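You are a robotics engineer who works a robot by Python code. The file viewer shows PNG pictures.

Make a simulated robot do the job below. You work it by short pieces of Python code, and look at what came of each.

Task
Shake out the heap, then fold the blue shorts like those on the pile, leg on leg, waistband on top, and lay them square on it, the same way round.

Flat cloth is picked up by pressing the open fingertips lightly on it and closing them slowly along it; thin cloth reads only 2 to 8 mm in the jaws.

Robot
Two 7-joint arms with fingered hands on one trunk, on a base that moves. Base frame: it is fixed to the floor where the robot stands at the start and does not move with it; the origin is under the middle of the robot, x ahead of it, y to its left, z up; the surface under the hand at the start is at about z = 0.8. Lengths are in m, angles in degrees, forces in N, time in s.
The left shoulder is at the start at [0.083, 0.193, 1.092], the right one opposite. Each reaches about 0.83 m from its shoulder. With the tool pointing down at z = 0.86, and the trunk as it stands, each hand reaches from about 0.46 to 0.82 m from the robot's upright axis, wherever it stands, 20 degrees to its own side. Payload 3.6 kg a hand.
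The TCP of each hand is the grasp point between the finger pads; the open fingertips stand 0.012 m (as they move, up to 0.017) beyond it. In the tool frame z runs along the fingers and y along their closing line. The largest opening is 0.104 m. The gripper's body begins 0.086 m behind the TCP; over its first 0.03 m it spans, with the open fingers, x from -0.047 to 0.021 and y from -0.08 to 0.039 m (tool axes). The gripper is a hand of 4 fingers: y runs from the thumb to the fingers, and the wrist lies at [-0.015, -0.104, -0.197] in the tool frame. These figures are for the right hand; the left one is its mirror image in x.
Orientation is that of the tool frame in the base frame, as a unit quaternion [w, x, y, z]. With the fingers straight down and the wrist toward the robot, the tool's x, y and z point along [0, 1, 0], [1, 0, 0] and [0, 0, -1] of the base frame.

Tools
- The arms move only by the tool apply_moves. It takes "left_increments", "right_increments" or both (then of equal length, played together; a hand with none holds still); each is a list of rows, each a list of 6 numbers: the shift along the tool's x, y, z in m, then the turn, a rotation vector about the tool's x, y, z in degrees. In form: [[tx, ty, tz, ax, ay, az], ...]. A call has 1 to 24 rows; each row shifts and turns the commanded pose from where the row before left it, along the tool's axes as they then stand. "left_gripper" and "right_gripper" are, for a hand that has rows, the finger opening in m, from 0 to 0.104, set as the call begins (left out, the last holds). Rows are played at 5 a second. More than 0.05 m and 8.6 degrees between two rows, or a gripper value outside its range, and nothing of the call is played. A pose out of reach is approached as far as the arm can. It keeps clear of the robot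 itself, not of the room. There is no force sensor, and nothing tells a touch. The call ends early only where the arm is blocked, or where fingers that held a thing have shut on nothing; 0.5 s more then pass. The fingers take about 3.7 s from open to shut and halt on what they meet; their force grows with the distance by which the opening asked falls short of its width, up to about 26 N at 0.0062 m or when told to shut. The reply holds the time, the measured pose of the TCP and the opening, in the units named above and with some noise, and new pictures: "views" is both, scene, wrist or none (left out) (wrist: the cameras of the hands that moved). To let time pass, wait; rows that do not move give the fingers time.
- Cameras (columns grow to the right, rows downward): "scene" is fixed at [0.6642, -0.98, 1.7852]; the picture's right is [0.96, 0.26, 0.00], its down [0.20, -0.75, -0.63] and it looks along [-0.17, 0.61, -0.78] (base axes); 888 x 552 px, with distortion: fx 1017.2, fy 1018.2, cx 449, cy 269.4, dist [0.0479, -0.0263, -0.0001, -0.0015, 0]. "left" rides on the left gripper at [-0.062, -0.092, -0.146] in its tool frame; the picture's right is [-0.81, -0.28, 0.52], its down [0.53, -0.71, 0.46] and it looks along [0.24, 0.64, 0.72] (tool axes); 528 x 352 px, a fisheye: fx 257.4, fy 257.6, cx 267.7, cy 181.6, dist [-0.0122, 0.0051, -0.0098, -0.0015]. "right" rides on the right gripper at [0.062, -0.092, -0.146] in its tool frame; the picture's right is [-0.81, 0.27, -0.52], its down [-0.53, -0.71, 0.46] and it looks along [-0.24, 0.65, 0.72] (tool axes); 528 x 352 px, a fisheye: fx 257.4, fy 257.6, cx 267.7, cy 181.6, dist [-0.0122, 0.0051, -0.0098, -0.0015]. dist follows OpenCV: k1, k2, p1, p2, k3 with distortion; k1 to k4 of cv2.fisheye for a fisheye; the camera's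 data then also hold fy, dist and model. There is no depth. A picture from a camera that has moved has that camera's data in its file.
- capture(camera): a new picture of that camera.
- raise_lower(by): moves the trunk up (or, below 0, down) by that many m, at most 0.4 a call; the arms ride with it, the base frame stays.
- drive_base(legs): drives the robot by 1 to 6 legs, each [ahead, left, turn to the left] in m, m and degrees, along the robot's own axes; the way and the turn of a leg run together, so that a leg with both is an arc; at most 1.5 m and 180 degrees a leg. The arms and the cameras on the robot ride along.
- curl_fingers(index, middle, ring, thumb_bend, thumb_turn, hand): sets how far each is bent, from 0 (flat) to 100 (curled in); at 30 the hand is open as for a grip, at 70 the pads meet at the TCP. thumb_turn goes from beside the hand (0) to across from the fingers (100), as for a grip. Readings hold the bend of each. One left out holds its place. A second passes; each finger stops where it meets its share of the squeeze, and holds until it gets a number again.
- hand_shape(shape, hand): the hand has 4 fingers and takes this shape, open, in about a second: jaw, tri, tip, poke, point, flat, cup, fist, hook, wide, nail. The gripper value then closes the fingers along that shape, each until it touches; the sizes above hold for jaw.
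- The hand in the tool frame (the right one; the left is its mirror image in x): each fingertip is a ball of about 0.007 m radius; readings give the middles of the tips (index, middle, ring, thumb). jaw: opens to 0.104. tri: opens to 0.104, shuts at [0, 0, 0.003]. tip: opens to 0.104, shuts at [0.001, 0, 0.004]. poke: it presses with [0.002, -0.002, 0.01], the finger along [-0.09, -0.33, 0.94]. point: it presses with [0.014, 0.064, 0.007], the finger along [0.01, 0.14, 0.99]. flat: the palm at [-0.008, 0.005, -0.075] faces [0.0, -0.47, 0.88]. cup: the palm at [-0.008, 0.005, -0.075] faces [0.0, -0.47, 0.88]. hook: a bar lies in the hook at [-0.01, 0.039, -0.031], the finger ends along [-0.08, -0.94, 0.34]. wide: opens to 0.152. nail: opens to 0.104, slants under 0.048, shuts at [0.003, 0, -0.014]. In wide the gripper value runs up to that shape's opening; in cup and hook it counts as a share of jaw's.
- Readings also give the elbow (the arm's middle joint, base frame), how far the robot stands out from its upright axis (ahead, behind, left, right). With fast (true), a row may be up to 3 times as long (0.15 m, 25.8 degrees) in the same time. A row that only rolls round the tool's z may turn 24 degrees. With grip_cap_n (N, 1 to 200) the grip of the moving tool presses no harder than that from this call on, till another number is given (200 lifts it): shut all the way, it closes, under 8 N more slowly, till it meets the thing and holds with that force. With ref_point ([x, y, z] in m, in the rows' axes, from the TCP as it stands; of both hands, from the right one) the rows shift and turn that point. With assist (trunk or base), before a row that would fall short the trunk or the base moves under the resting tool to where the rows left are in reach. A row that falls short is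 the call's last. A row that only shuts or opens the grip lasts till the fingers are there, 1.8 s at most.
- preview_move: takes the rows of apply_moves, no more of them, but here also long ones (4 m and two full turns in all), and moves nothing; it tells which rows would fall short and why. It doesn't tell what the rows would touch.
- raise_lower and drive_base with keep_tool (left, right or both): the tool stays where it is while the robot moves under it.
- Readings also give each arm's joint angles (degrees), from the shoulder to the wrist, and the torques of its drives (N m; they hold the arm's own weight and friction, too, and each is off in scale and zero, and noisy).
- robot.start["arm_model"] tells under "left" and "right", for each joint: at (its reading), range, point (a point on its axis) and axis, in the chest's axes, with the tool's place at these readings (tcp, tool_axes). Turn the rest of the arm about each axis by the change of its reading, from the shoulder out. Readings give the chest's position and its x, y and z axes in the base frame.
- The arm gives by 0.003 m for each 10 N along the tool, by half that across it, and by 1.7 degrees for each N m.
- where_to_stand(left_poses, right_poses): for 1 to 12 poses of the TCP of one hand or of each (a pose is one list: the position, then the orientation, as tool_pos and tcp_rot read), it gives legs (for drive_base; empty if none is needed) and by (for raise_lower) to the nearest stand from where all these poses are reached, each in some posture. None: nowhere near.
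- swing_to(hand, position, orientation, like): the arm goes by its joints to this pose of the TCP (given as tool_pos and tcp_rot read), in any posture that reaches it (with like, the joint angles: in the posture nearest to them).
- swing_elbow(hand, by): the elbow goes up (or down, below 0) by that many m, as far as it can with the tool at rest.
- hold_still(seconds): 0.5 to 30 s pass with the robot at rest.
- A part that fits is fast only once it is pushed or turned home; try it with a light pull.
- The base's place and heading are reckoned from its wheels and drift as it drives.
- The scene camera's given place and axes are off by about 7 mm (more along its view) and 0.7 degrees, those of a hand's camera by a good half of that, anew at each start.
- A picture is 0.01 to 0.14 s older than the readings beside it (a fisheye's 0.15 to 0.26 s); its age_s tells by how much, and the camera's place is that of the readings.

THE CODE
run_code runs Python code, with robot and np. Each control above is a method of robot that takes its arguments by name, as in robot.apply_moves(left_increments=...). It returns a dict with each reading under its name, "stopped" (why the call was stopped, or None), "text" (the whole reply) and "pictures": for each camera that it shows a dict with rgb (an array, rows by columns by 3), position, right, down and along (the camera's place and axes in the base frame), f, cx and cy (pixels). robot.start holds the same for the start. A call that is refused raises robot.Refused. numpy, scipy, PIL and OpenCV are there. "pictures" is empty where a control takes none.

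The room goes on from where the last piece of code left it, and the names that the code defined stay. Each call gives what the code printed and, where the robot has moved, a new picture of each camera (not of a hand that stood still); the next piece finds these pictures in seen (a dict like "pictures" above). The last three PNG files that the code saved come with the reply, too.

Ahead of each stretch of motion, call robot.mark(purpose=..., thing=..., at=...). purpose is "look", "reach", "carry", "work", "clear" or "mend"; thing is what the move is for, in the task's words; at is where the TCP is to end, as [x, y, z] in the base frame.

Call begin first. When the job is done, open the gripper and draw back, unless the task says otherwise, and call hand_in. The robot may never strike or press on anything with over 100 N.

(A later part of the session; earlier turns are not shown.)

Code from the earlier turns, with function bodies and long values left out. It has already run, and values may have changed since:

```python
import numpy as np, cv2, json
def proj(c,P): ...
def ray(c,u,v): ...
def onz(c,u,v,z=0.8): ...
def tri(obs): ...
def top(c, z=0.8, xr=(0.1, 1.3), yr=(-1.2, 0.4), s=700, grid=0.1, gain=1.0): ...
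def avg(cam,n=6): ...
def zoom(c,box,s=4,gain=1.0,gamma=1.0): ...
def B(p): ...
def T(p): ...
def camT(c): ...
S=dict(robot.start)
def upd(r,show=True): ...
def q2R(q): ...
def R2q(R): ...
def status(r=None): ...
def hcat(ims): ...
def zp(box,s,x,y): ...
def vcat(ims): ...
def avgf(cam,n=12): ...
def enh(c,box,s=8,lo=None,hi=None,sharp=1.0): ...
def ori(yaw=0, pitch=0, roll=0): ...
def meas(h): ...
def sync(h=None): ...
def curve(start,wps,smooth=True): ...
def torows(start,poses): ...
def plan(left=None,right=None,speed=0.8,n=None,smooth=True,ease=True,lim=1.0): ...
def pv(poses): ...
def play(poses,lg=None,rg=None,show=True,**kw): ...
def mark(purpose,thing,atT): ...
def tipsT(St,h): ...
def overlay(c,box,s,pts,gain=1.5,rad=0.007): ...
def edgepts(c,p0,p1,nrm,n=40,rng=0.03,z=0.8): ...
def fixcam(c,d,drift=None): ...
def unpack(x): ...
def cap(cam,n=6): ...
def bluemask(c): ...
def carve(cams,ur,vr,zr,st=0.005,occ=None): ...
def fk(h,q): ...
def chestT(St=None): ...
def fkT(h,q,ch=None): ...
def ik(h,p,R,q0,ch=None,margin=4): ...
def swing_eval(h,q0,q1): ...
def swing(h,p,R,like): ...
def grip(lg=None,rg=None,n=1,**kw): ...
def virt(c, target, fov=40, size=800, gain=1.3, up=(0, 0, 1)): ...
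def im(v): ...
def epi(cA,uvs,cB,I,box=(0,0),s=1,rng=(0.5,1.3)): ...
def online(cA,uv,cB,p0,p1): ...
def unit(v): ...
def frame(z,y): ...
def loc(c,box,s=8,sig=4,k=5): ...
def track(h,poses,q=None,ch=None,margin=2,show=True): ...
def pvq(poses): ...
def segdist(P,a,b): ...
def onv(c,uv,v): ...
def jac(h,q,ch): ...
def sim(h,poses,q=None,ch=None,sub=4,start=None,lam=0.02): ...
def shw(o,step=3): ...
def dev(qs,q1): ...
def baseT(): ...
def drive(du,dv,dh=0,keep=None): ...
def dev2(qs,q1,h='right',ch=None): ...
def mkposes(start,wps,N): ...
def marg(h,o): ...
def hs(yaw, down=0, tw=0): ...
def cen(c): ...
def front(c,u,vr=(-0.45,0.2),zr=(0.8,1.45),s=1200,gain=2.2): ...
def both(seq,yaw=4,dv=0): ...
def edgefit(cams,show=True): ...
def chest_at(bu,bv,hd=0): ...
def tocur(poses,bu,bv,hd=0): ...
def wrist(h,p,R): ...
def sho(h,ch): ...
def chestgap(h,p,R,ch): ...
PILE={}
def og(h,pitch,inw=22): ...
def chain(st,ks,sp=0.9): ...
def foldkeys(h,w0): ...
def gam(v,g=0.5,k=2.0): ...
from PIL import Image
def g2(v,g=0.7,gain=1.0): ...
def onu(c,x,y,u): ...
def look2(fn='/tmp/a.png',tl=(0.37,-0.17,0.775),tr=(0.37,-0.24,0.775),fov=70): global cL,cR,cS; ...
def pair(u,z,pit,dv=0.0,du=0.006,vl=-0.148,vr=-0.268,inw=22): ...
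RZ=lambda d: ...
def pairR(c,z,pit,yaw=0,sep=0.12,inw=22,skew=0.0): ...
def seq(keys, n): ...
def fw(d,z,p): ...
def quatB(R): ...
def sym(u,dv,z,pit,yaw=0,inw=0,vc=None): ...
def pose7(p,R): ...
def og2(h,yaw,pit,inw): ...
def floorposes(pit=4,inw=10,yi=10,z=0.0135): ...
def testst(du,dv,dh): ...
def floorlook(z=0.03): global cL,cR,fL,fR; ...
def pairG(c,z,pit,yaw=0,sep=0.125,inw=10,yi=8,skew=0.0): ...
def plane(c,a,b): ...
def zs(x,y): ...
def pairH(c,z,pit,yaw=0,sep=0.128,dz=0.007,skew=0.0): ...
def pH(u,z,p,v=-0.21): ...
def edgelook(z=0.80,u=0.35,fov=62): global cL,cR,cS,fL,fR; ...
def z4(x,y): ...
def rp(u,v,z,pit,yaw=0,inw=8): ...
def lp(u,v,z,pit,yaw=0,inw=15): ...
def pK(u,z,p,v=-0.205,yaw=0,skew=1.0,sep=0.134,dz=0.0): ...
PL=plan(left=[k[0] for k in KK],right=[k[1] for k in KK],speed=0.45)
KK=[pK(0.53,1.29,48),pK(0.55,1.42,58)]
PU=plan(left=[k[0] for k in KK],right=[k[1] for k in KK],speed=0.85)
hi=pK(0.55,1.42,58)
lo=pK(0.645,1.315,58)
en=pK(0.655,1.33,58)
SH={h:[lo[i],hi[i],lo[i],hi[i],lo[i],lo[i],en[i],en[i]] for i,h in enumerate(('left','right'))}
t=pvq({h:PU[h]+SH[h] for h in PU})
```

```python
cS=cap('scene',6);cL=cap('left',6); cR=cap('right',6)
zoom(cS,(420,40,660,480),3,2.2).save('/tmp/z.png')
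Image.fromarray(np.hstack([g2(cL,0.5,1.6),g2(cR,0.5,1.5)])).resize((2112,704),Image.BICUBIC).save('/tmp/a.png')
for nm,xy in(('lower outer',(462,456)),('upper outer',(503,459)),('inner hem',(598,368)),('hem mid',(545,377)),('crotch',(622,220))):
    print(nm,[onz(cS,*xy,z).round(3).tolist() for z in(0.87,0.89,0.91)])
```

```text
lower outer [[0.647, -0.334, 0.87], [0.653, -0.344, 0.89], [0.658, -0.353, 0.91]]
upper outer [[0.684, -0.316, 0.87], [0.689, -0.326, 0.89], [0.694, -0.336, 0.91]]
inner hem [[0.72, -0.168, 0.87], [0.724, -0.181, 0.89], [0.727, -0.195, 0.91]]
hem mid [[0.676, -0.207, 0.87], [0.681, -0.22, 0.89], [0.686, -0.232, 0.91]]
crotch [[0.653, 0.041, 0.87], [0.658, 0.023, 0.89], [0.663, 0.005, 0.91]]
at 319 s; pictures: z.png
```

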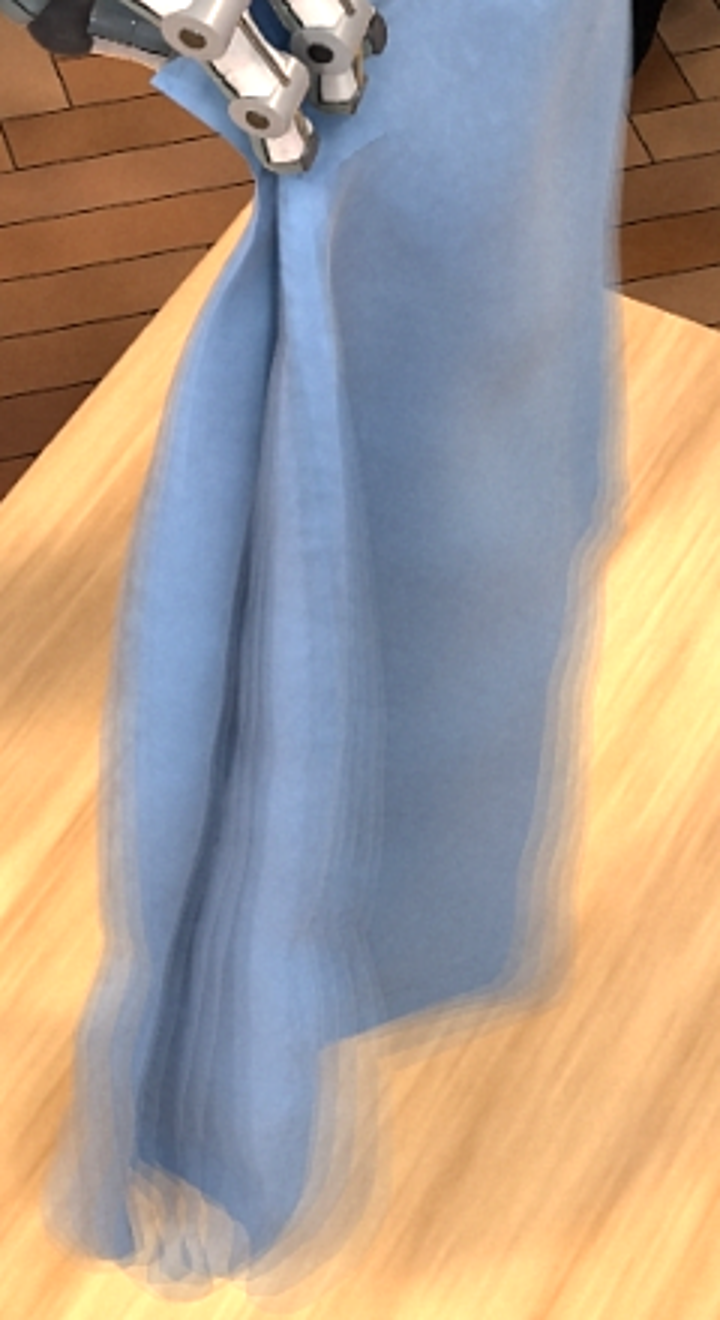

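```python
mark('look','blue shorts: let them stop swinging',[0.655,-0.138,1.33])
upd(robot.hold_still(seconds=2.0),False)
c1=cap('scene',1);c2=cap('scene',1);cS=c2
hcat([zoom(c,(420,40,660,490),3,2.2) for c in (c1,c2)]).save('/tmp/z.png')
```

```text
at 321 s; pictures: scene, z.png
```

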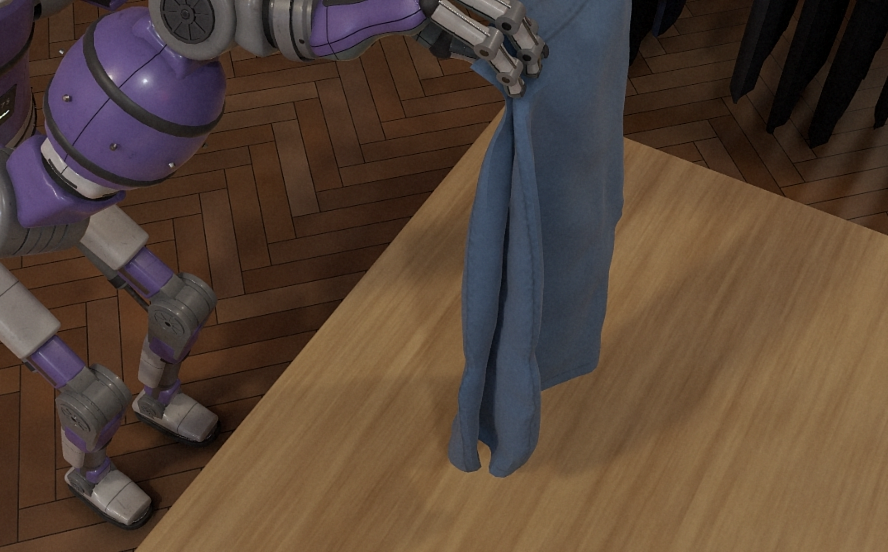

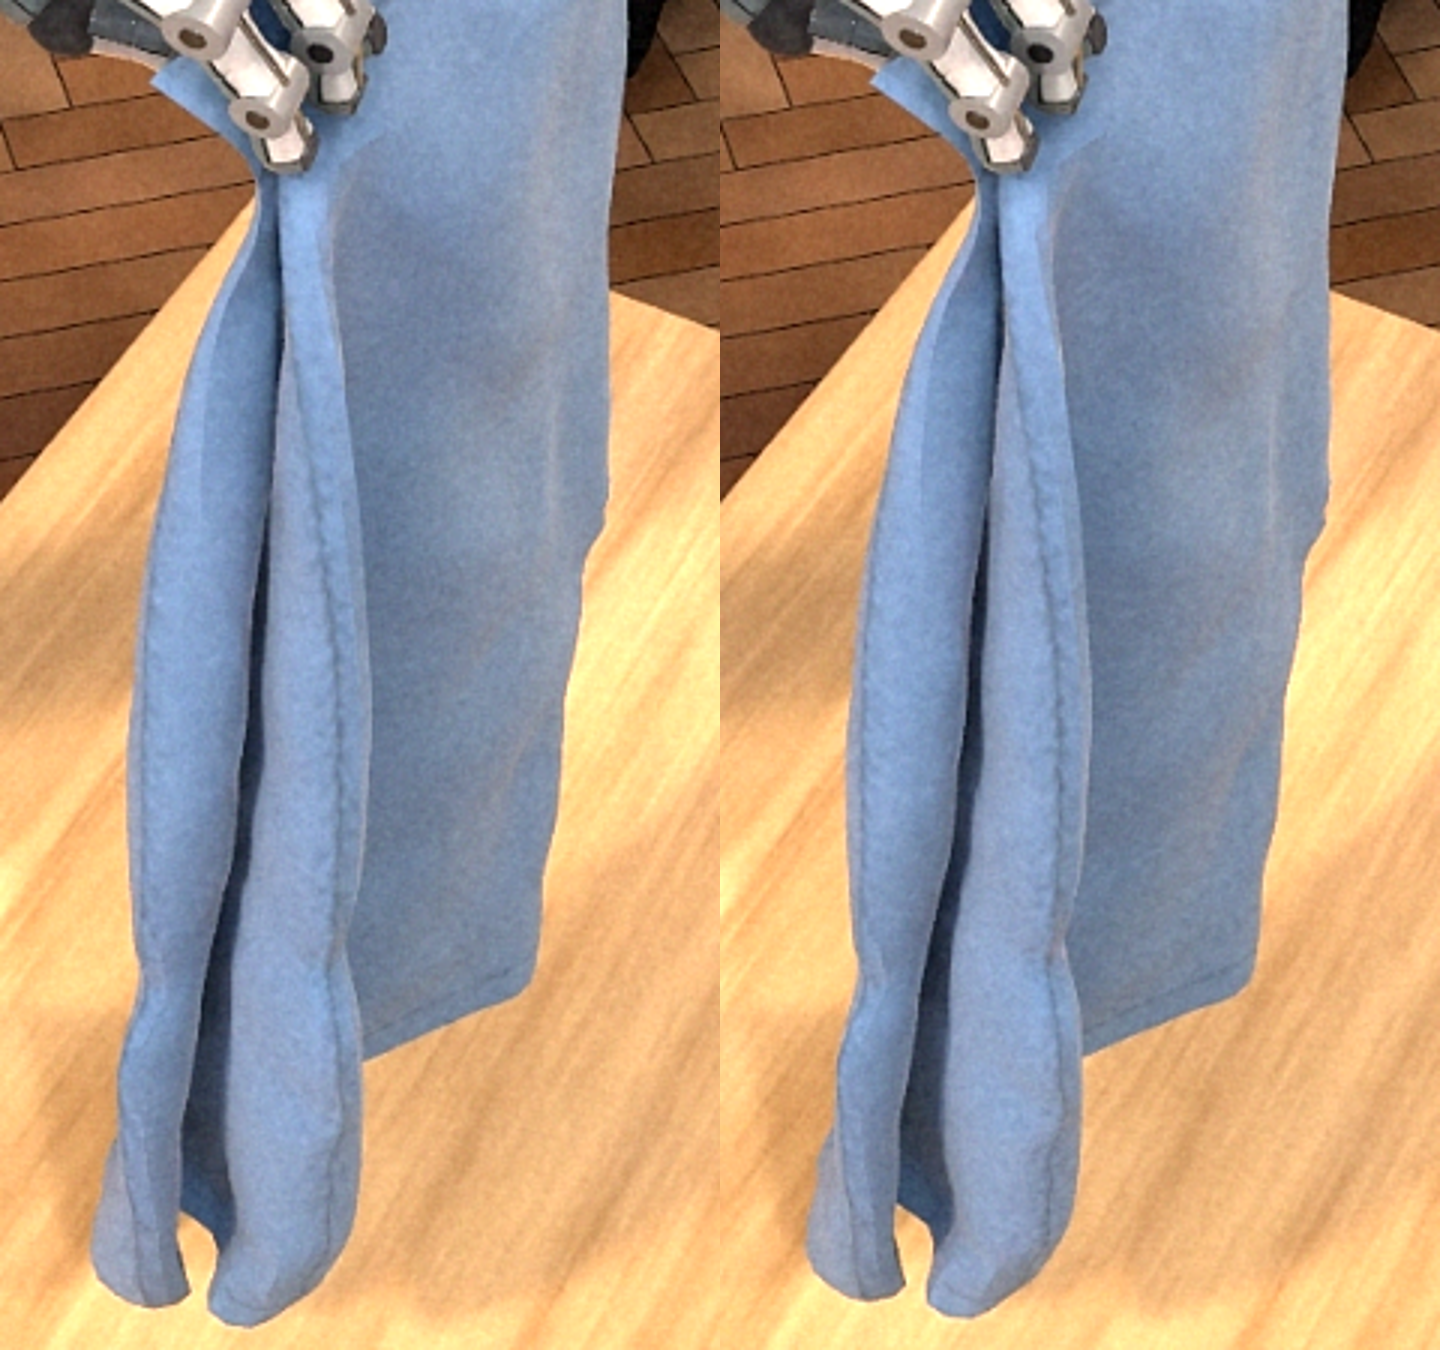

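```python
KK=[pK(0.66,1.285,55,-0.228),pK(0.575,1.237,48,-0.217),pK(0.47,1.188,41,-0.20)]
PL=plan(left=[k[0] for k in KK],right=[k[1] for k in KK],speed=0.4)
t=pvq(PL);print(t,len(PL['left']))
if 'every row' in t:
    mark('work','blue shorts: lay the legs on the table for the cross fold',[0.47,-0.133,1.188])
    play(PL)
    cS=cap('scene',4)
    top(cS,0.806,(0.35,0.7),(-0.48,0.02),2200,0.05,1.5).save('/tmp/t.png')
```

```text
every row is in reach 15
t 326.8 stopped None base [-0.1803, -0.1745, -15.4] chest [-0.1156, -0.1926, 1.1018] trunk [-0.322, 0.214]
  left T pos [ 0.469 -0.133  1.188] y [0.76 0.   0.65] z [ 0.63 -0.26 -0.73] w 0.0 q [104.3, 24.3, -27.9, 118.3, 27.1, -92.1, 45.5]
  right T pos [ 0.472 -0.268  1.187] y [ 0.75 -0.01  0.66] z [ 0.63  0.26 -0.73] w 0.0014 q [106.5, 21.1, -32.9, 116.7, 23.8, -92.3, 48.9]
  err left [0.5 0.1 0.1] mm 0.4 deg
  err right [ 0.4 -0.7 -0.7] mm 0.3 deg
at 327 s; pictures: scene, right, left, t.png
```

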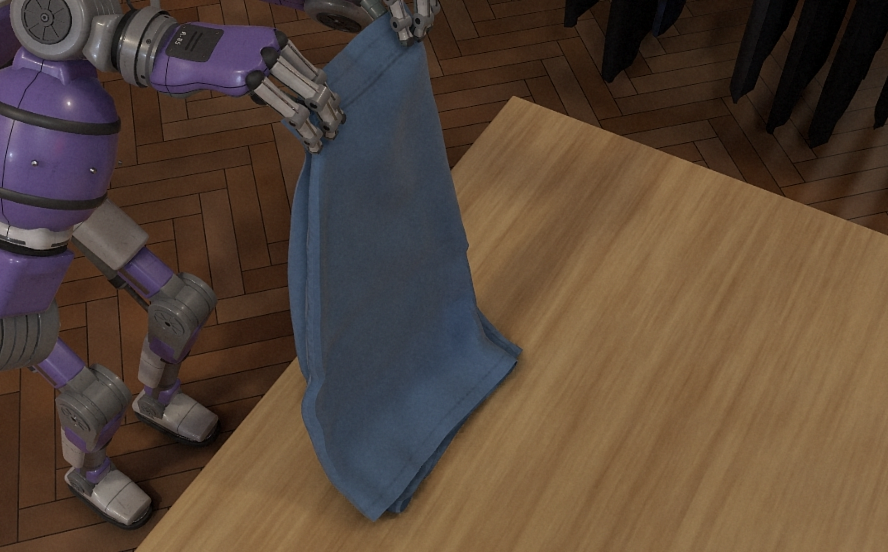

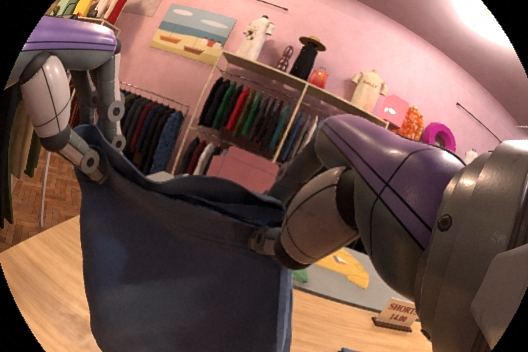

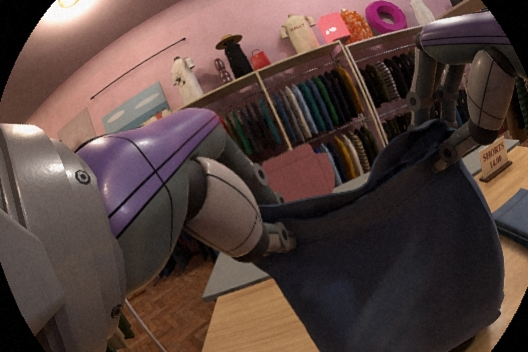

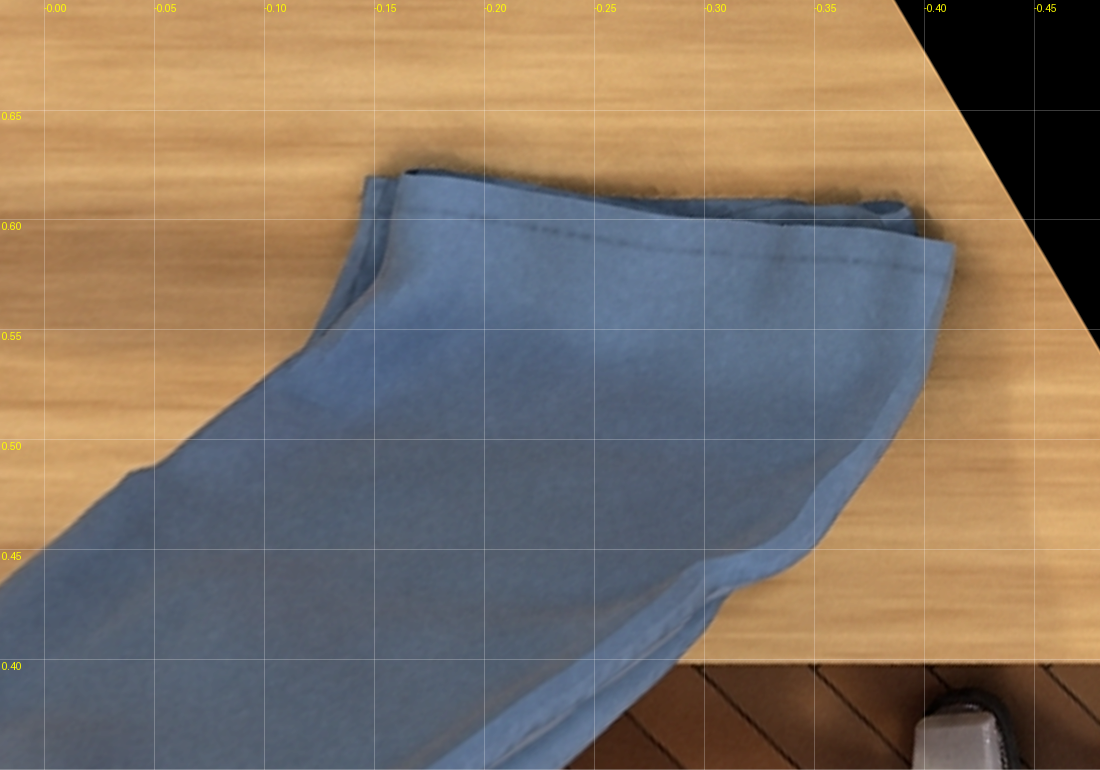

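```python
KK=[pK(0.428,1.186,39,-0.218),pK(0.395,1.13,34,-0.225),pK(0.382,1.06,27,-0.226)]
PL=plan(left=[k[0] for k in KK],right=[k[1] for k in KK],speed=0.4)
t=pvq(PL);print(t,len(PL['left']))
for h in PL:
    o=sim(h,PL[h],lam=0.01,sub=3);print('  ',h,marg(h,o),max(x[1] for x in o))
if 'every row' in t:
    mark('work','blue shorts: lay the legs on the table for the cross fold',[0.382,-0.159,1.06])
    play(PL)
    cS=cap('scene',4)
    top(cS,0.808,(0.33,0.68),(-0.48,0.02),2200,0.05,1.5).save('/tmp/t.png')
```

```text
every row is in reach 11
   left (np.float64(6.0), 6) 0.0001523618715441038
   right (np.float64(6.0), 4) 0.00013913824288598985
t 330.0 stopped None base [-0.1803, -0.1745, -15.4] chest [-0.1157, -0.1926, 1.1015] trunk [-0.322, 0.214]
  left T pos [ 0.381 -0.159  1.06 ] y [0.89 0.   0.45] z [ 0.44 -0.25 -0.86] w 0.0 q [93.3, 27.2, -35.0, 137.6, 29.1, -106.8, 61.2]
  right T pos [ 0.384 -0.294  1.059] y [0.89 0.   0.46] z [ 0.44  0.26 -0.86] w 0.0014 q [89.7, 28.9, -29.9, 138.2, 30.5, -104.8, 57.2]
  err left [-0.2  0.   0.5] mm 0.3 deg
  err right [ 0.4 -0.9 -0.8] mm 0.2 deg
at 330 s; pictures: scene, right, left, t.png
```

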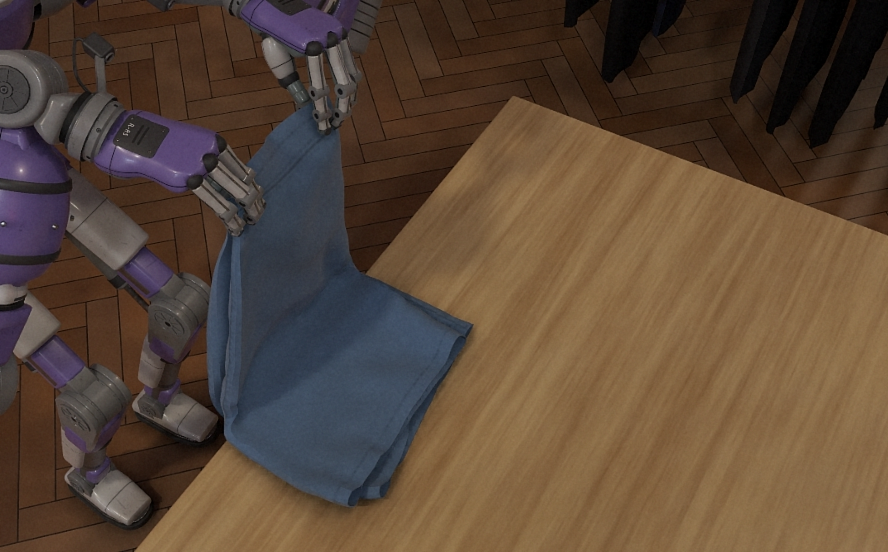

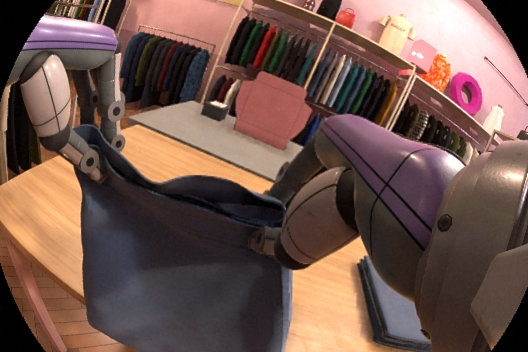

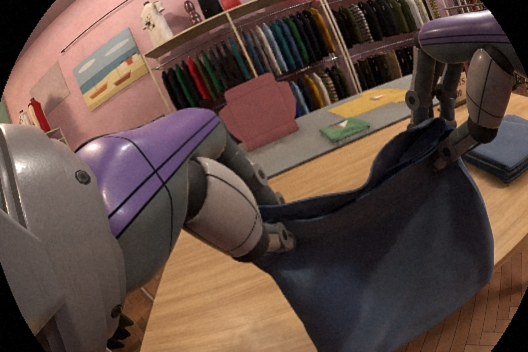

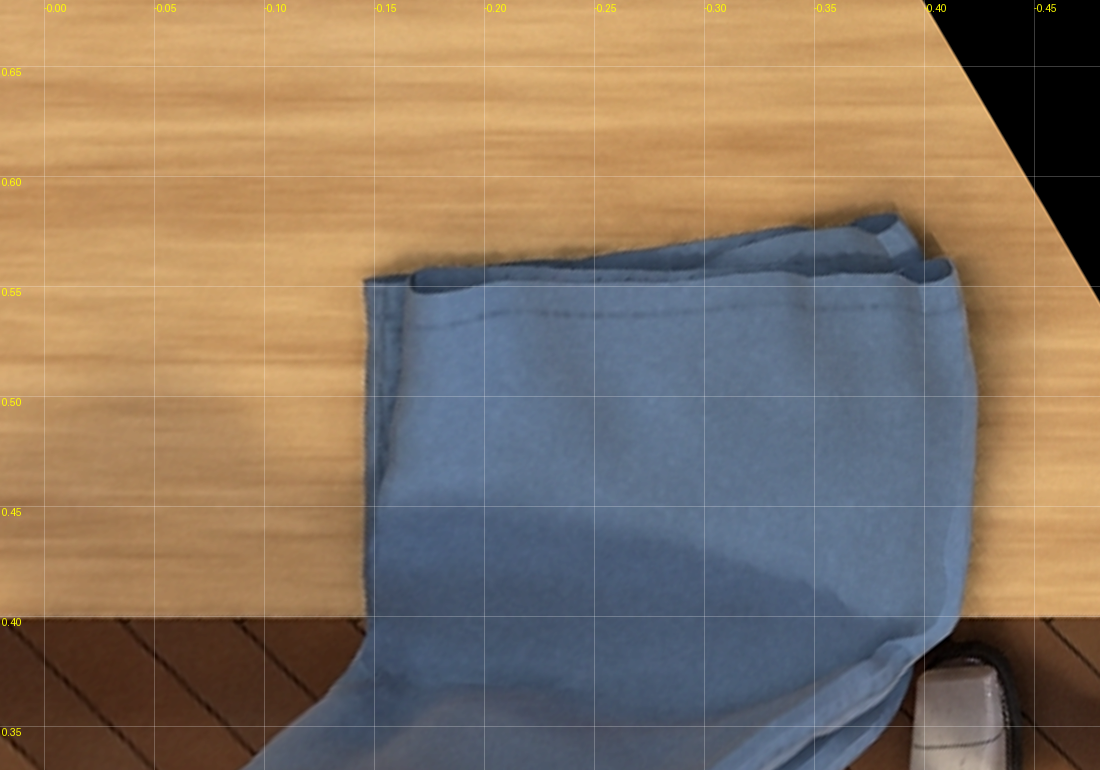

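```python
KK=[pK(0.392,1.022,22,-0.23,0,1.5),pK(0.46,0.985,14,-0.236,1,1.5),pK(0.53,0.925,4,-0.24,1,1.5),pK(0.568,0.87,-6,-0.242,1,1.5),pK(0.587,0.837,-14,-0.242,1,1.5)]
PL=plan(left=[k[0] for k in KK],right=[k[1] for k in KK],speed=0.45)
t=pvq(PL);print(t,len(PL['left']))
for h in PL:
    o=sim(h,PL[h],lam=0.01,sub=3);print('  ',h,marg(h,o),max(x[1] for x in o),o[-1][0].round())
if 'every row' in t:
    mark('work','blue shorts: fold the waistband over the legs',list(KK[-1][0][0]))
    play(PL)
    cS=cap('scene',4); cL=cap('left',4); cR=cap('right',4)
    top(cS,0.815,(0.3,0.7),(-0.5,-0.05),2000,0.05,1.5).save('/tmp/t.png')
```

```text
every row is in reach 16
   left (np.float64(7.0), 4) 0.007644212043610774 [103.   5. -41.  43.  42. -76.  31.]
   right (np.float64(6.0), 4) 0.009224732397750986 [103.   9. -37.  41.  44. -76.  22.]
t 334.4 stopped None base [-0.1803, -0.1745, -15.4] chest [-0.1159, -0.1924, 1.102] trunk [-0.322, 0.214]
  left T pos [ 0.584 -0.175  0.838] y [ 0.97  0.01 -0.24] z [-0.23 -0.26 -0.94] w 0.0 q [102.5, 4.7, -39.7, 43.1, 41.5, -76.2, 30.1]
  right T pos [ 0.59  -0.309  0.837] y [ 0.97  0.02 -0.24] z [-0.24  0.25 -0.94] w 0.0014 q [102.8, 8.3, -36.1, 40.8, 43.1, -76.3, 21.4]
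  err left [0.  0.2 1. ] mm 0.2 deg
  err right [0.1 0.2 0.2] mm 0.2 deg
at 335 s; pictures: scene, right, left, t.png
```

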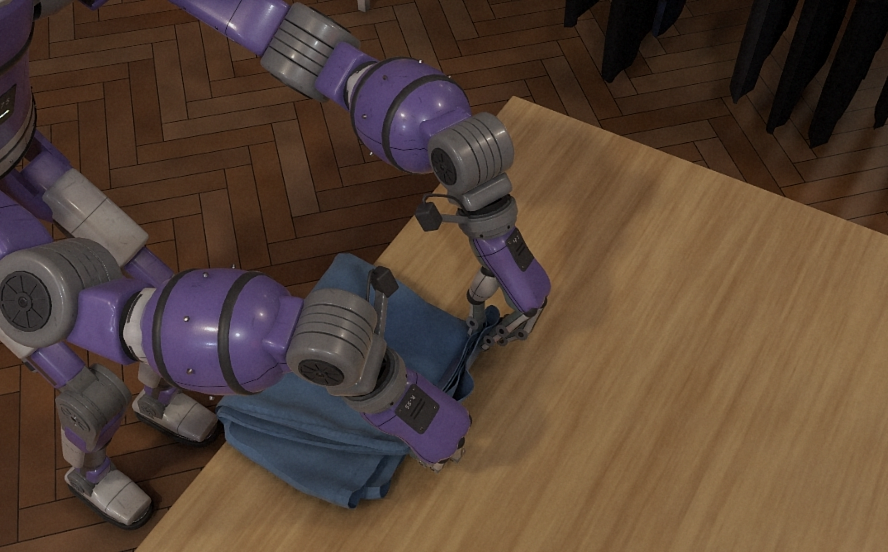

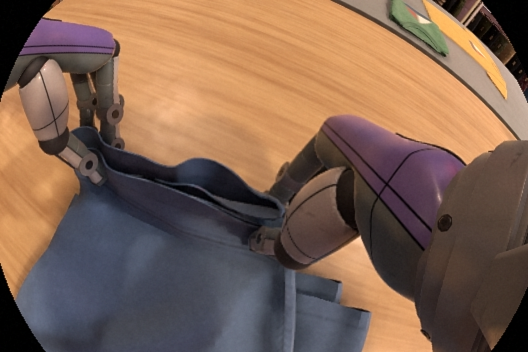

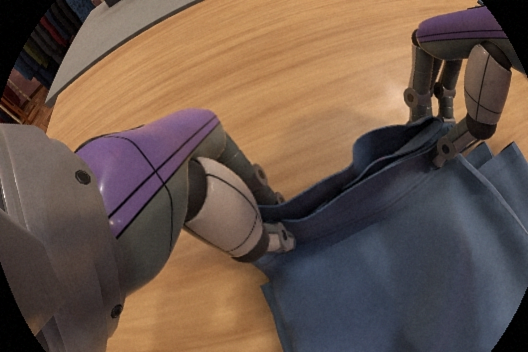

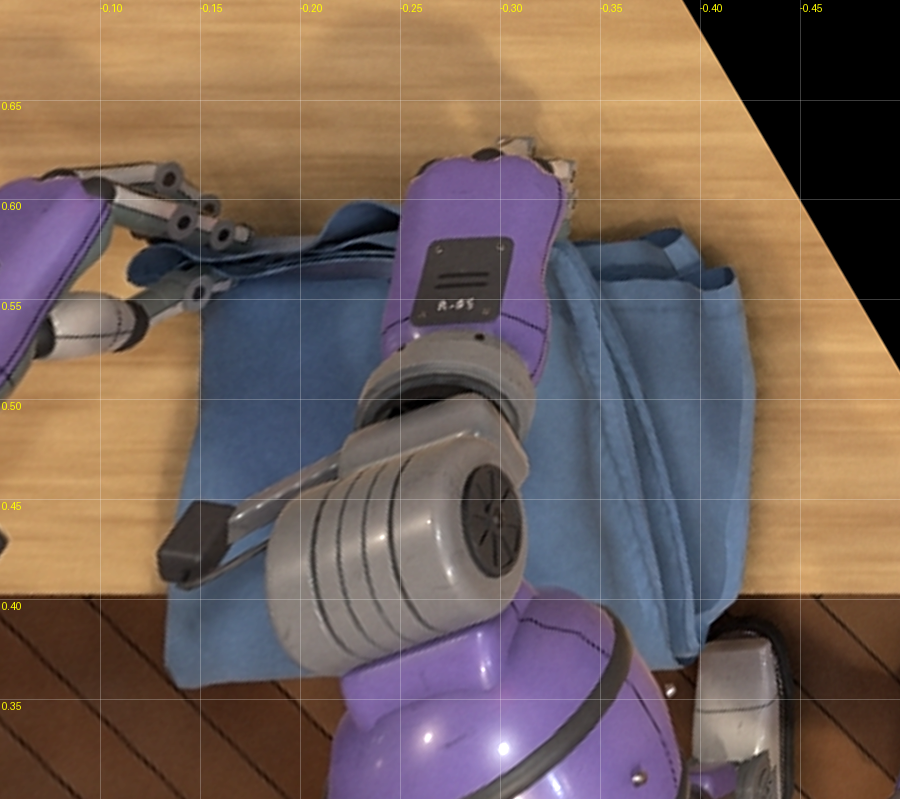

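```python
e1=RZ(2.5)@np.array([1,0,0.])
def fw2(d,z,p):
    c=np.array([0.588,-0.234,0])+d*e1;return pK(c[0],z,p,c[1],1,1.5)
k=fw2(0,0.837,-14)
P0=plan(left=[k[0]],right=[k[1]],n=2)
KS=[(2,fw2(0.002,0.838,-14)),(6,fw2(0.03,0.843,-3)),(9,fw2(0.05,0.838,6)),(11,fw2(0.064,0.835,11)),(13,fw2(0.07,0.85,15)),(15,fw2(0.055,0.895,21)),(17,fw2(0.01,0.935,25))]
PL={h:seq([(0,k[j])]+[(i,k_[j]) for i,k_ in KS],17) for j,h in enumerate(('left','right'))}
t=pvq({h:P0[h]+PL[h] for h in PL});print(t)
for h in PL:
    o=sim(h,P0[h]+PL[h],lam=0.01,sub=3);print('  ',h,marg(h,o),min(x[0][3] for x in o).round(),round(max(x[1] for x in o),1))
if 'every row' in t:
    mark('work','blue shorts: fold the waistband over the legs',list(k[0][0]))
    play(P0,show=False)
    mark('clear','blue shorts: let the waistband down flat',list(KS[-1][1][0][0]))
    play(PL,lg=0.05,rg=0.05)
    cS=cap('scene',4); cL=cap('left',4); cR=cap('right',4)
    hcat([top(c,0.815,(0.3,0.7),(-0.48,-0.08),1600,0.05,1.3) for c in (cS,cL,cR)]).save('/tmp/t.png')
```

```text
every row is in reach
   left (np.float64(28.0), 2) 42.0 0.0
   right (np.float64(30.0), 2) 38.0 0.0
t 342.4 stopped None base [-0.1802, -0.1745, -15.4] chest [-0.1154, -0.1925, 1.1013] trunk [-0.322, 0.214]
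  left T pos [ 0.595 -0.166  0.935] y [0.91 0.02 0.42] z [ 0.41 -0.25 -0.88] w 0.0505 q [88.3, 18.8, -40.4, 88.1, 18.7, -63.3, 45.9]
  right T pos [ 0.601 -0.301  0.935] y [0.91 0.02 0.42] z [ 0.4   0.27 -0.88] w 0.0504 q [86.4, 21.2, -34.9, 87.1, 24.6, -60.4, 37.2]
  err left [-0.   0.3  0.3] mm 0.2 deg
  err right [-0.  -0.7 -0.2] mm 0.1 deg
at 342 s; pictures: scene, right, left, t.png
```

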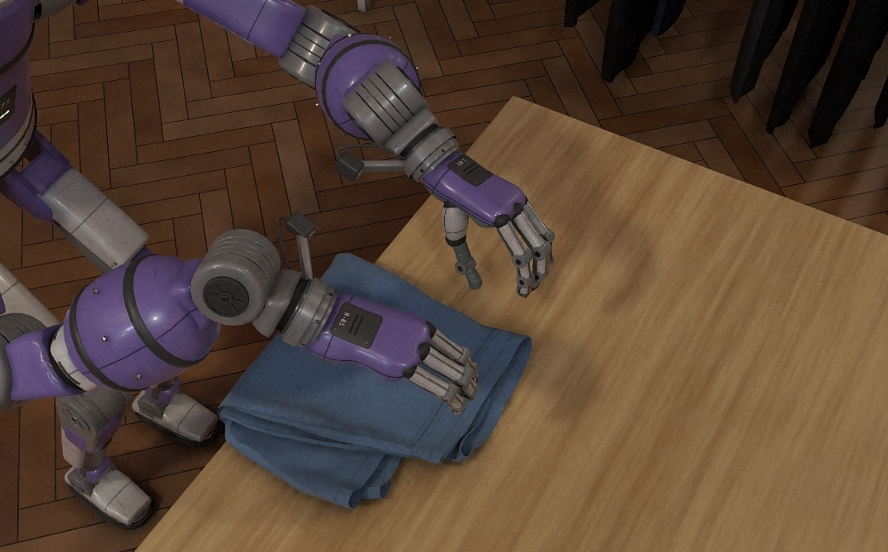

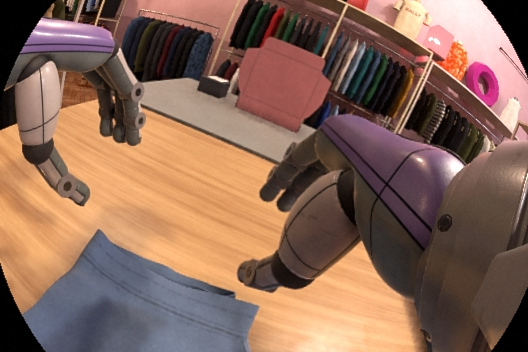

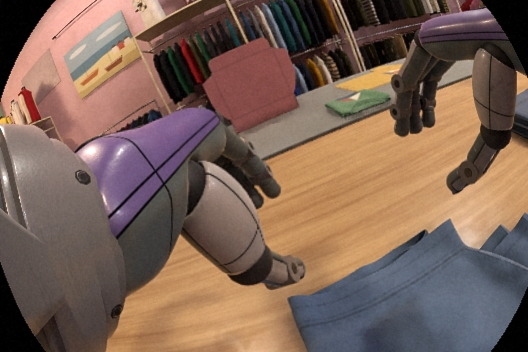

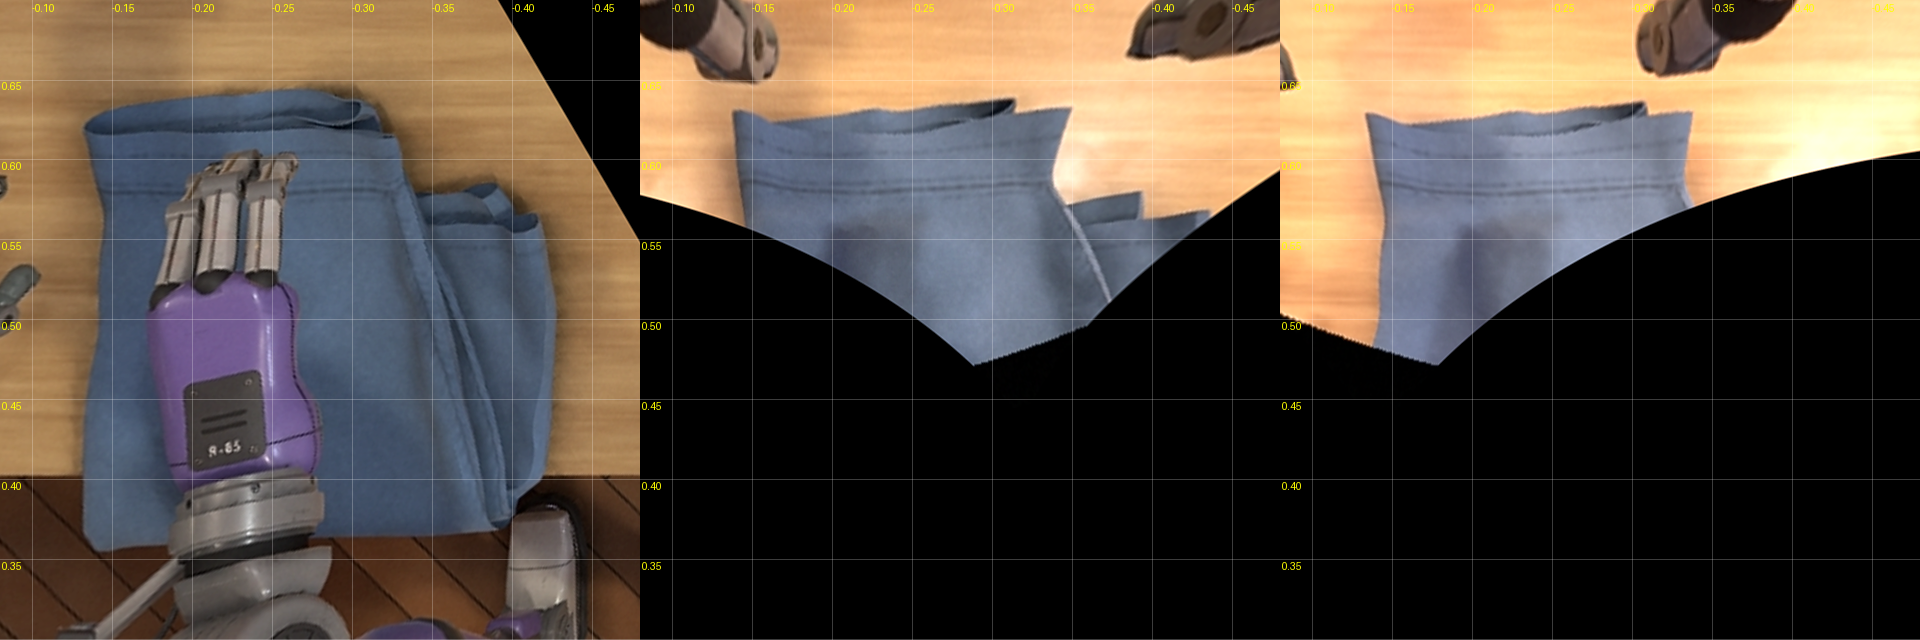

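```python
def pN(u,z,p,v=-0.27,yaw=0,skew=2.0,sep=0.195,inw=10): return pairR((u,v),z,p,yaw,sep=sep,inw=inw,skew=skew)
KK=[pN(0.44,0.935,44,-0.255,sep=0.17,inw=12),pN(0.325,0.875,66,-0.268),pN(0.30,0.803,80)]
PL=plan(left=[k[0] for k in KK],right=[k[1] for k in KK],speed=0.75)
t=pvq({h:PL[h]+[pN(0.382,0.80,82)[i]] for i,h in enumerate(('left','right'))});print(t,len(PL['left']))
for h in PL:
    o=sim(h,PL[h],lam=0.01,sub=3);print('  ',h,marg(h,o),max(x[1] for x in o),o[-1][0].round())
if 'every row' in t:
    mark('reach','folded blue shorts: the fold over the table edge',list(KK[-1][0][0]))
    play(PL,lg=0.08,rg=0.08)
    cS=cap('scene',6);cL=cap('left',8); cR=cap('right',8)
    fL=virt(cL,(0.375,-0.285,0.81),fov=68,size=1400);fR=virt(cR,(0.375,-0.255,0.81),fov=68,size=1400)
    Image.fromarray(np.vstack([g2(fL,0.6,1.5)[450:950],g2(fR,0.6,1.3)[450:950]])).save('/tmp/a.png')
    top(cS,0.815,(0.3,0.7),(-0.48,-0.08),2400,0.05,1.5).save('/tmp/t.png')
```

```text
every row is in reach 12
   left (np.float64(5.0), 4) 0.004406616116789817 [  31.   33.  -62.  110. -113.  -65.  119.]
   right (np.float64(3.0), 2) 0.04392587065198283 [  5. -20.  18. 112. -48.  50.  46.]
t 345.8 stopped None base [-0.1803, -0.1745, -15.4] chest [-0.1158, -0.1925, 1.1021] trunk [-0.322, 0.214]
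  left T pos [ 0.296 -0.173  0.804] y [ 0.17 -0.    0.99] z [ 0.97 -0.17 -0.17] w 0.0793 q [32.0, 32.7, -63.0, 109.3, -113.3, -65.9, 119.3]
  right T pos [ 0.304 -0.369  0.802] y [ 0.17 -0.    0.99] z [ 0.97  0.17 -0.17] w 0.0812 q [22.0, 45.7, -47.3, 111.6, -116.2, -63.5, 136.0]
  err left [-0.4 -0.5  0.7] mm 0.3 deg
  err right [ 0.3 -1.3 -0.6] mm 0.2 deg
at 346 s; pictures: scene, right, left, a.png, t.png
```

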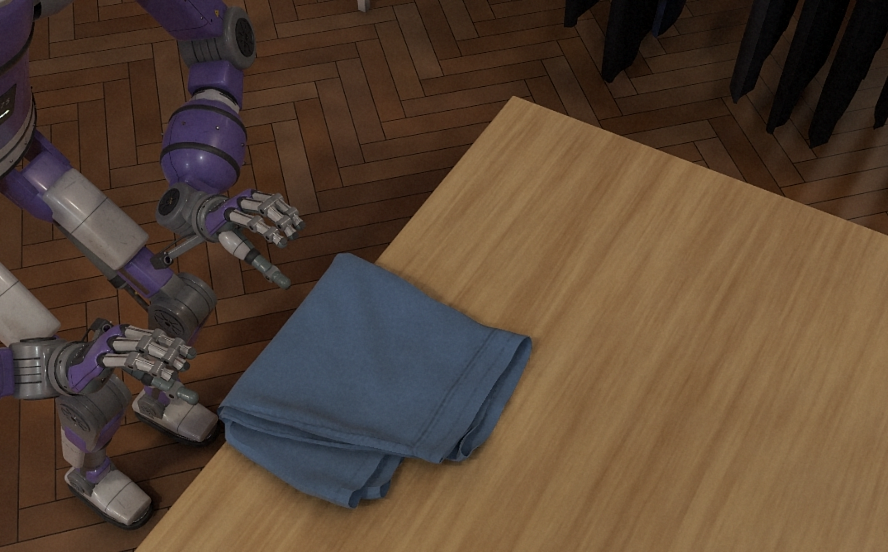

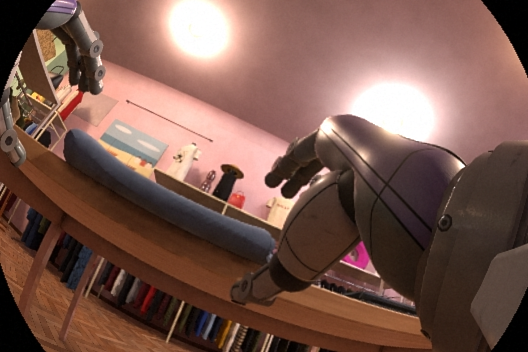

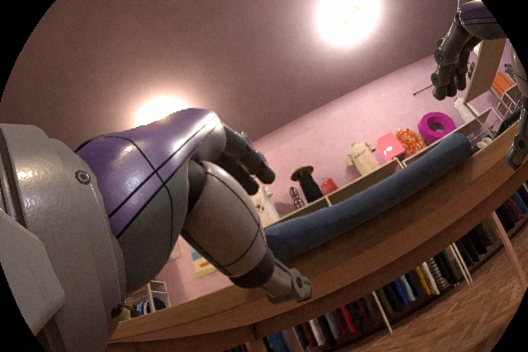

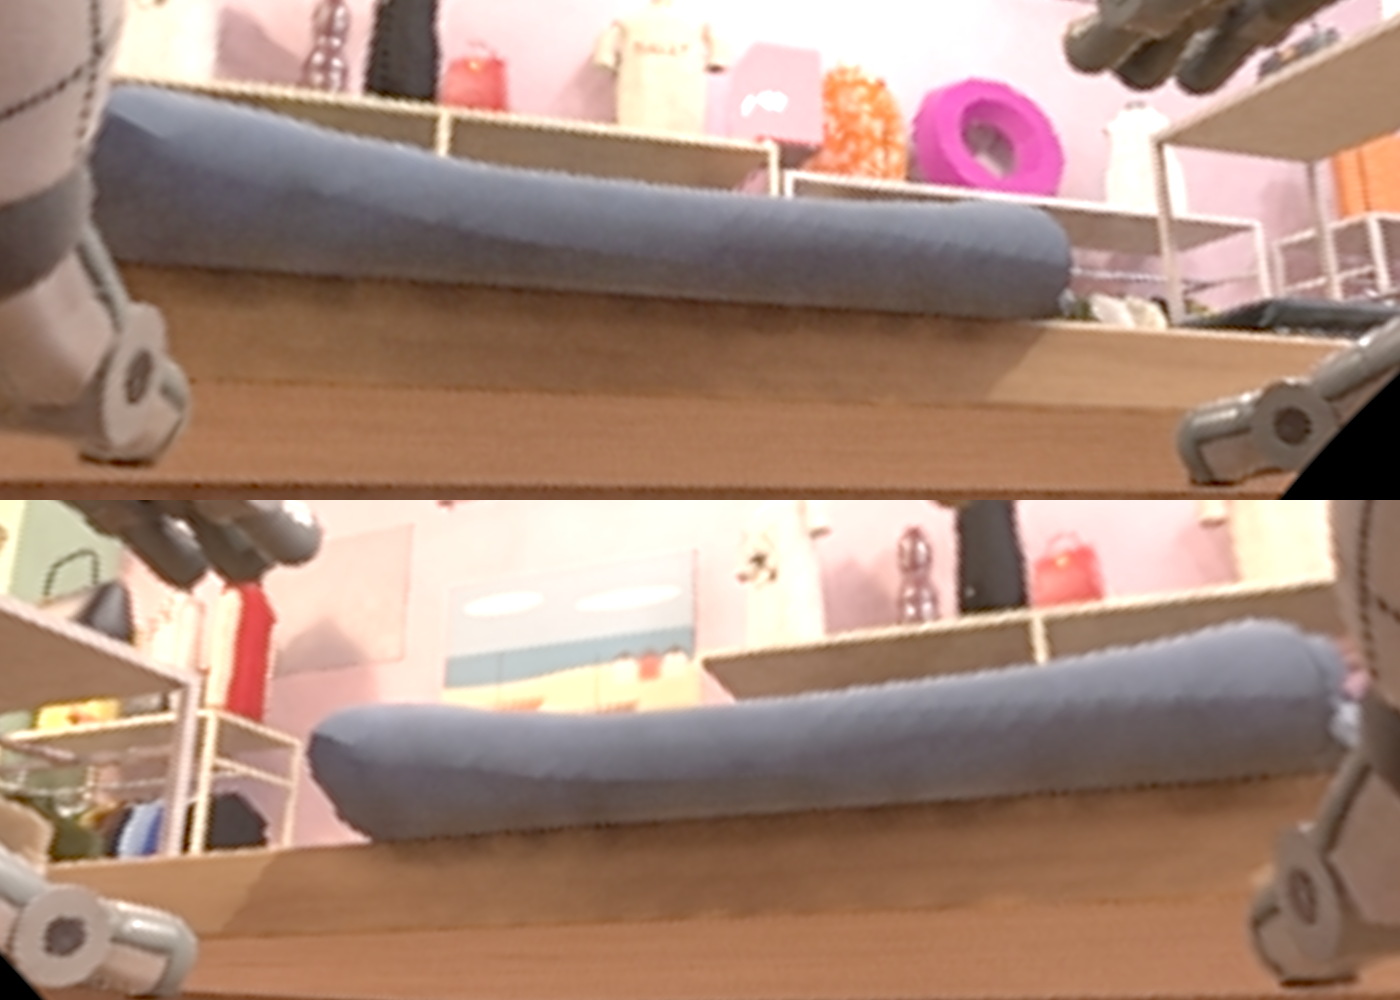

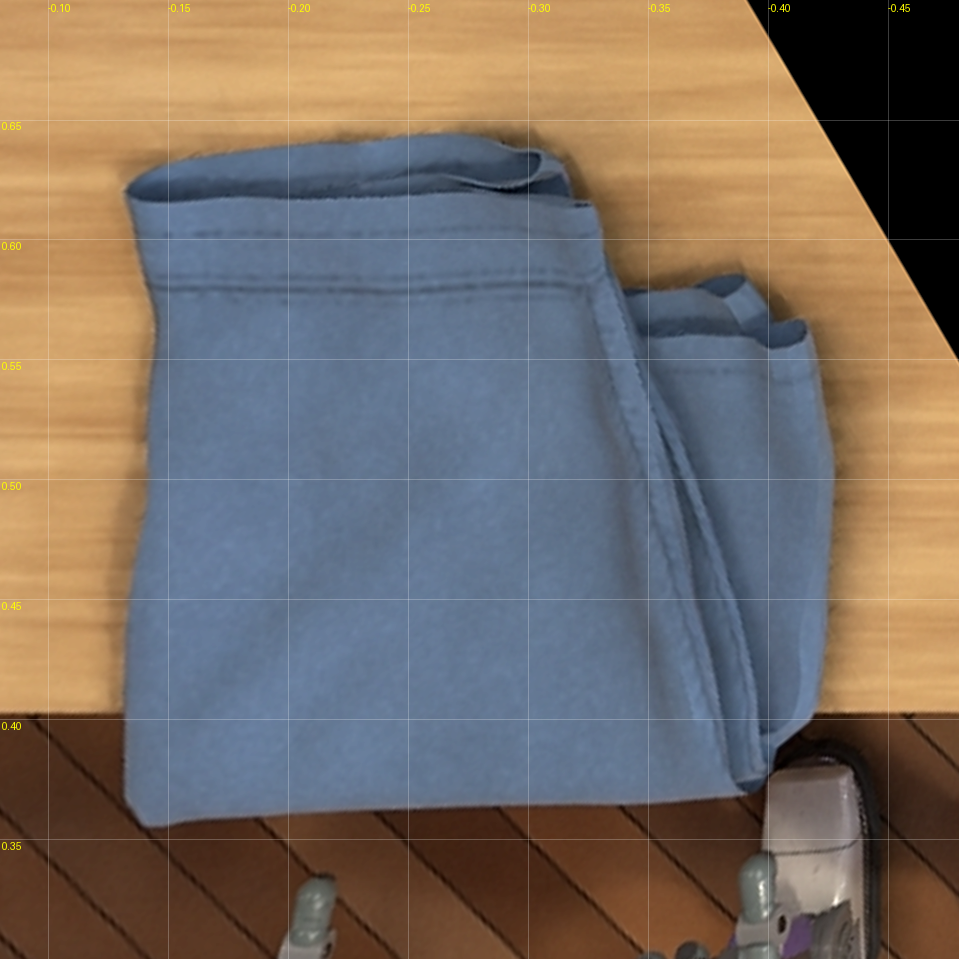

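```python
def line_uz(c,P):
    d=P-c['position'];n=np.array([-d[2],d[0]]);n/=np.linalg.norm(n)
    if n[1]<0:n=-n
    return n,n@P[[0,2]]
for nm,sv,(cam,px) in (('v-0.17',(0.3575,-0.165),(fL,(170,90+450))),('v-0.21',(0.361,-0.21),(fL,(420,156+450))),('v-0.28',(0.364,-0.28),(fR,(880,688-50))),('v-0.35',(0.365,-0.345),(fR,(1160,640-50))),('v-0.37',(0.366,-0.37),(fR,(1255,620-50)))):
    n1,d1=line_uz(cS,np.array([sv[0],sv[1],0.815]));P=onu(cam,*px,0.375);n2,d2=line_uz(cam,P)
    for zb in (0.801,0.805):
        A=np.array([[n1[0],n1[1],1],[n2[0],n2[1],1],[0,1,-1]]);x=np.linalg.solve(A,[d1,d2,zb])
        print(nm,P.round(3),'centre',x[:2].round(4),'r',x[2].round(4),'nose u',(x[0]-x[2]).round(4))
print('left end',onu(fR,310,745-50,0.37),onu(fR,375,840-50,0.3955),'right end',onu(fL,1070,250+450,0.378),onu(fR,1335,690-50,0.378))
print(onu(fL,600,288+450,0.3955),onu(fR,800,812-50,0.3955))
print(PILE)
```

```text
v-0.17 [ 0.375 -0.159  0.837] centre [0.3811 0.8194] r 0.0184 nose u 0.3626
v-0.17 [ 0.375 -0.159  0.837] centre [0.3795 0.8212] r 0.0162 nose u 0.3633
v-0.21 [ 0.375 -0.214  0.827] centre [0.3749 0.8138] r 0.0128 nose u 0.3622
v-0.21 [ 0.375 -0.214  0.827] centre [0.3734 0.8156] r 0.0106 nose u 0.3628
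v-0.28 [ 0.375 -0.301  0.822] centre [0.3724 0.8105] r 0.0095 nose u 0.3629
v-0.28 [ 0.375 -0.301  0.822] centre [0.3709 0.8123] r 0.0073 nose u 0.3636
v-0.35 [ 0.375 -0.364  0.826] centre [0.379  0.8138] r 0.0128 nose u 0.3662
v-0.35 [ 0.375 -0.364  0.826] centre [0.3775 0.8156] r 0.0106 nose u 0.3669
v-0.37 [ 0.375 -0.384  0.828] centre [0.3831 0.8157] r 0.0147 nose u 0.3684
v-0.37 [ 0.375 -0.384  0.828] centre [0.3816 0.8175] r 0.0125 nose u 0.3691
left end [ 0.37   -0.1401  0.8204] [ 0.3955 -0.1462  0.7973] right end [ 0.378  -0.4008  0.8206] [ 0.378  -0.3972  0.8115]
[ 0.3955 -0.2637  0.803 ] [ 0.3955 -0.2757  0.7969]
{'FL': array([ 0.7788, -0.6224,  0.8455]), 'NL': array([ 0.517 , -0.6246,  0.8471]), 'FR': array([ 0.7747, -0.8077,  0.8437]), 'NR': array([ 0.5098, -0.8892,  0.843 ]), 'hem': array([ 0.7029, -0.8751,  0.8481]), 'NLb': array([ 0.5229, -0.6156,  0.8088])}
at 346 s; pictures: none, as the robot has not moved
```

```python
def pN(u,z,p,v=-0.265,yaw=0,skew=1.2,sep=0.194,inw=10): return pairR((u,v),z,p,yaw,sep=sep,inw=inw,skew=skew)
k1=pN(0.380,0.813,80,skew=0.3);k2=pN(0.380,0.817,80,skew=0.3);k3=pN(0.387,0.826,79,skew=1.0)
PA=plan(left=[k1[0]],right=[k1[1]],speed=0.45)
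PB={h:seq([(0,k1[j]),(7,k2[j]),(9,(k2[j][0]+[0.001,0,0.006],k2[j][1])),(11,k3[j]),(13,k3[j])],13) for j,h in enumerate(('left','right'))}
t=pvq({h:PA[h]+PB[h] for h in PA});print(t,len(PA['left']))
if 'every row' in t:
    mark('reach','folded blue shorts: the fold over the table edge',list(k3[0][0]))
    r=play(PA,lg=0.062,rg=0.062,show=False)
    if not r['stopped']: r=play(PB,lg=0.0,rg=0.0)
    print(tipsT(S,'left'));print(tipsT(S,'right'))
    cS=cap('scene',6);cL=cap('left',8); cR=cap('right',8)
    fL=virt(cL,(0.38,-0.34,0.82),fov=40,size=900);fR=virt(cR,(0.38,-0.19,0.82),fov=40,size=900)
    Image.fromarray(np.hstack([g2(fR,0.6,1.3),g2(fL,0.6,1.5)])).save('/tmp/a.png')
    top(cS,0.82,(0.3,0.7),(-0.48,-0.08),2400,0.05,1.5).save('/tmp/t.png')
```

```text
every row is in reach 5
t 352.8 stopped None base [-0.1803, -0.1745, -15.4] chest [-0.1159, -0.1925, 1.1021] trunk [-0.322, 0.214]
  left T pos [ 0.386 -0.167  0.827] y [ 0.19 -0.    0.98] z [ 0.97 -0.17 -0.19] w 0.0 q [41.4, 30.2, -56.8, 105.7, -103.4, -56.3, 119.1]
  right T pos [ 0.389 -0.363  0.826] y [ 0.19 -0.    0.98] z [ 0.97  0.17 -0.19] w 0.0 q [33.3, 41.3, -43.9, 107.8, -108.2, -52.1, 134.5]
  err left [0.3 0.6 0.6] mm 0.2 deg
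  err right [ 0.1 -1.4 -0. ] mm 0.1 deg
[[ 0.3903 -0.1741  0.8304]
 [ 0.3939 -0.1608  0.83  ]
 [ 0.3905 -0.1399  0.8265]
 [ 0.387  -0.169   0.8121]]
[[ 0.3938 -0.3561  0.831 ]
 [ 0.3968 -0.3763  0.8283]
 [ 0.3948 -0.3908  0.8261]
 [ 0.3896 -0.3614  0.8101]]
at 353 s; pictures: scene, right, left, a.png, t.png
```

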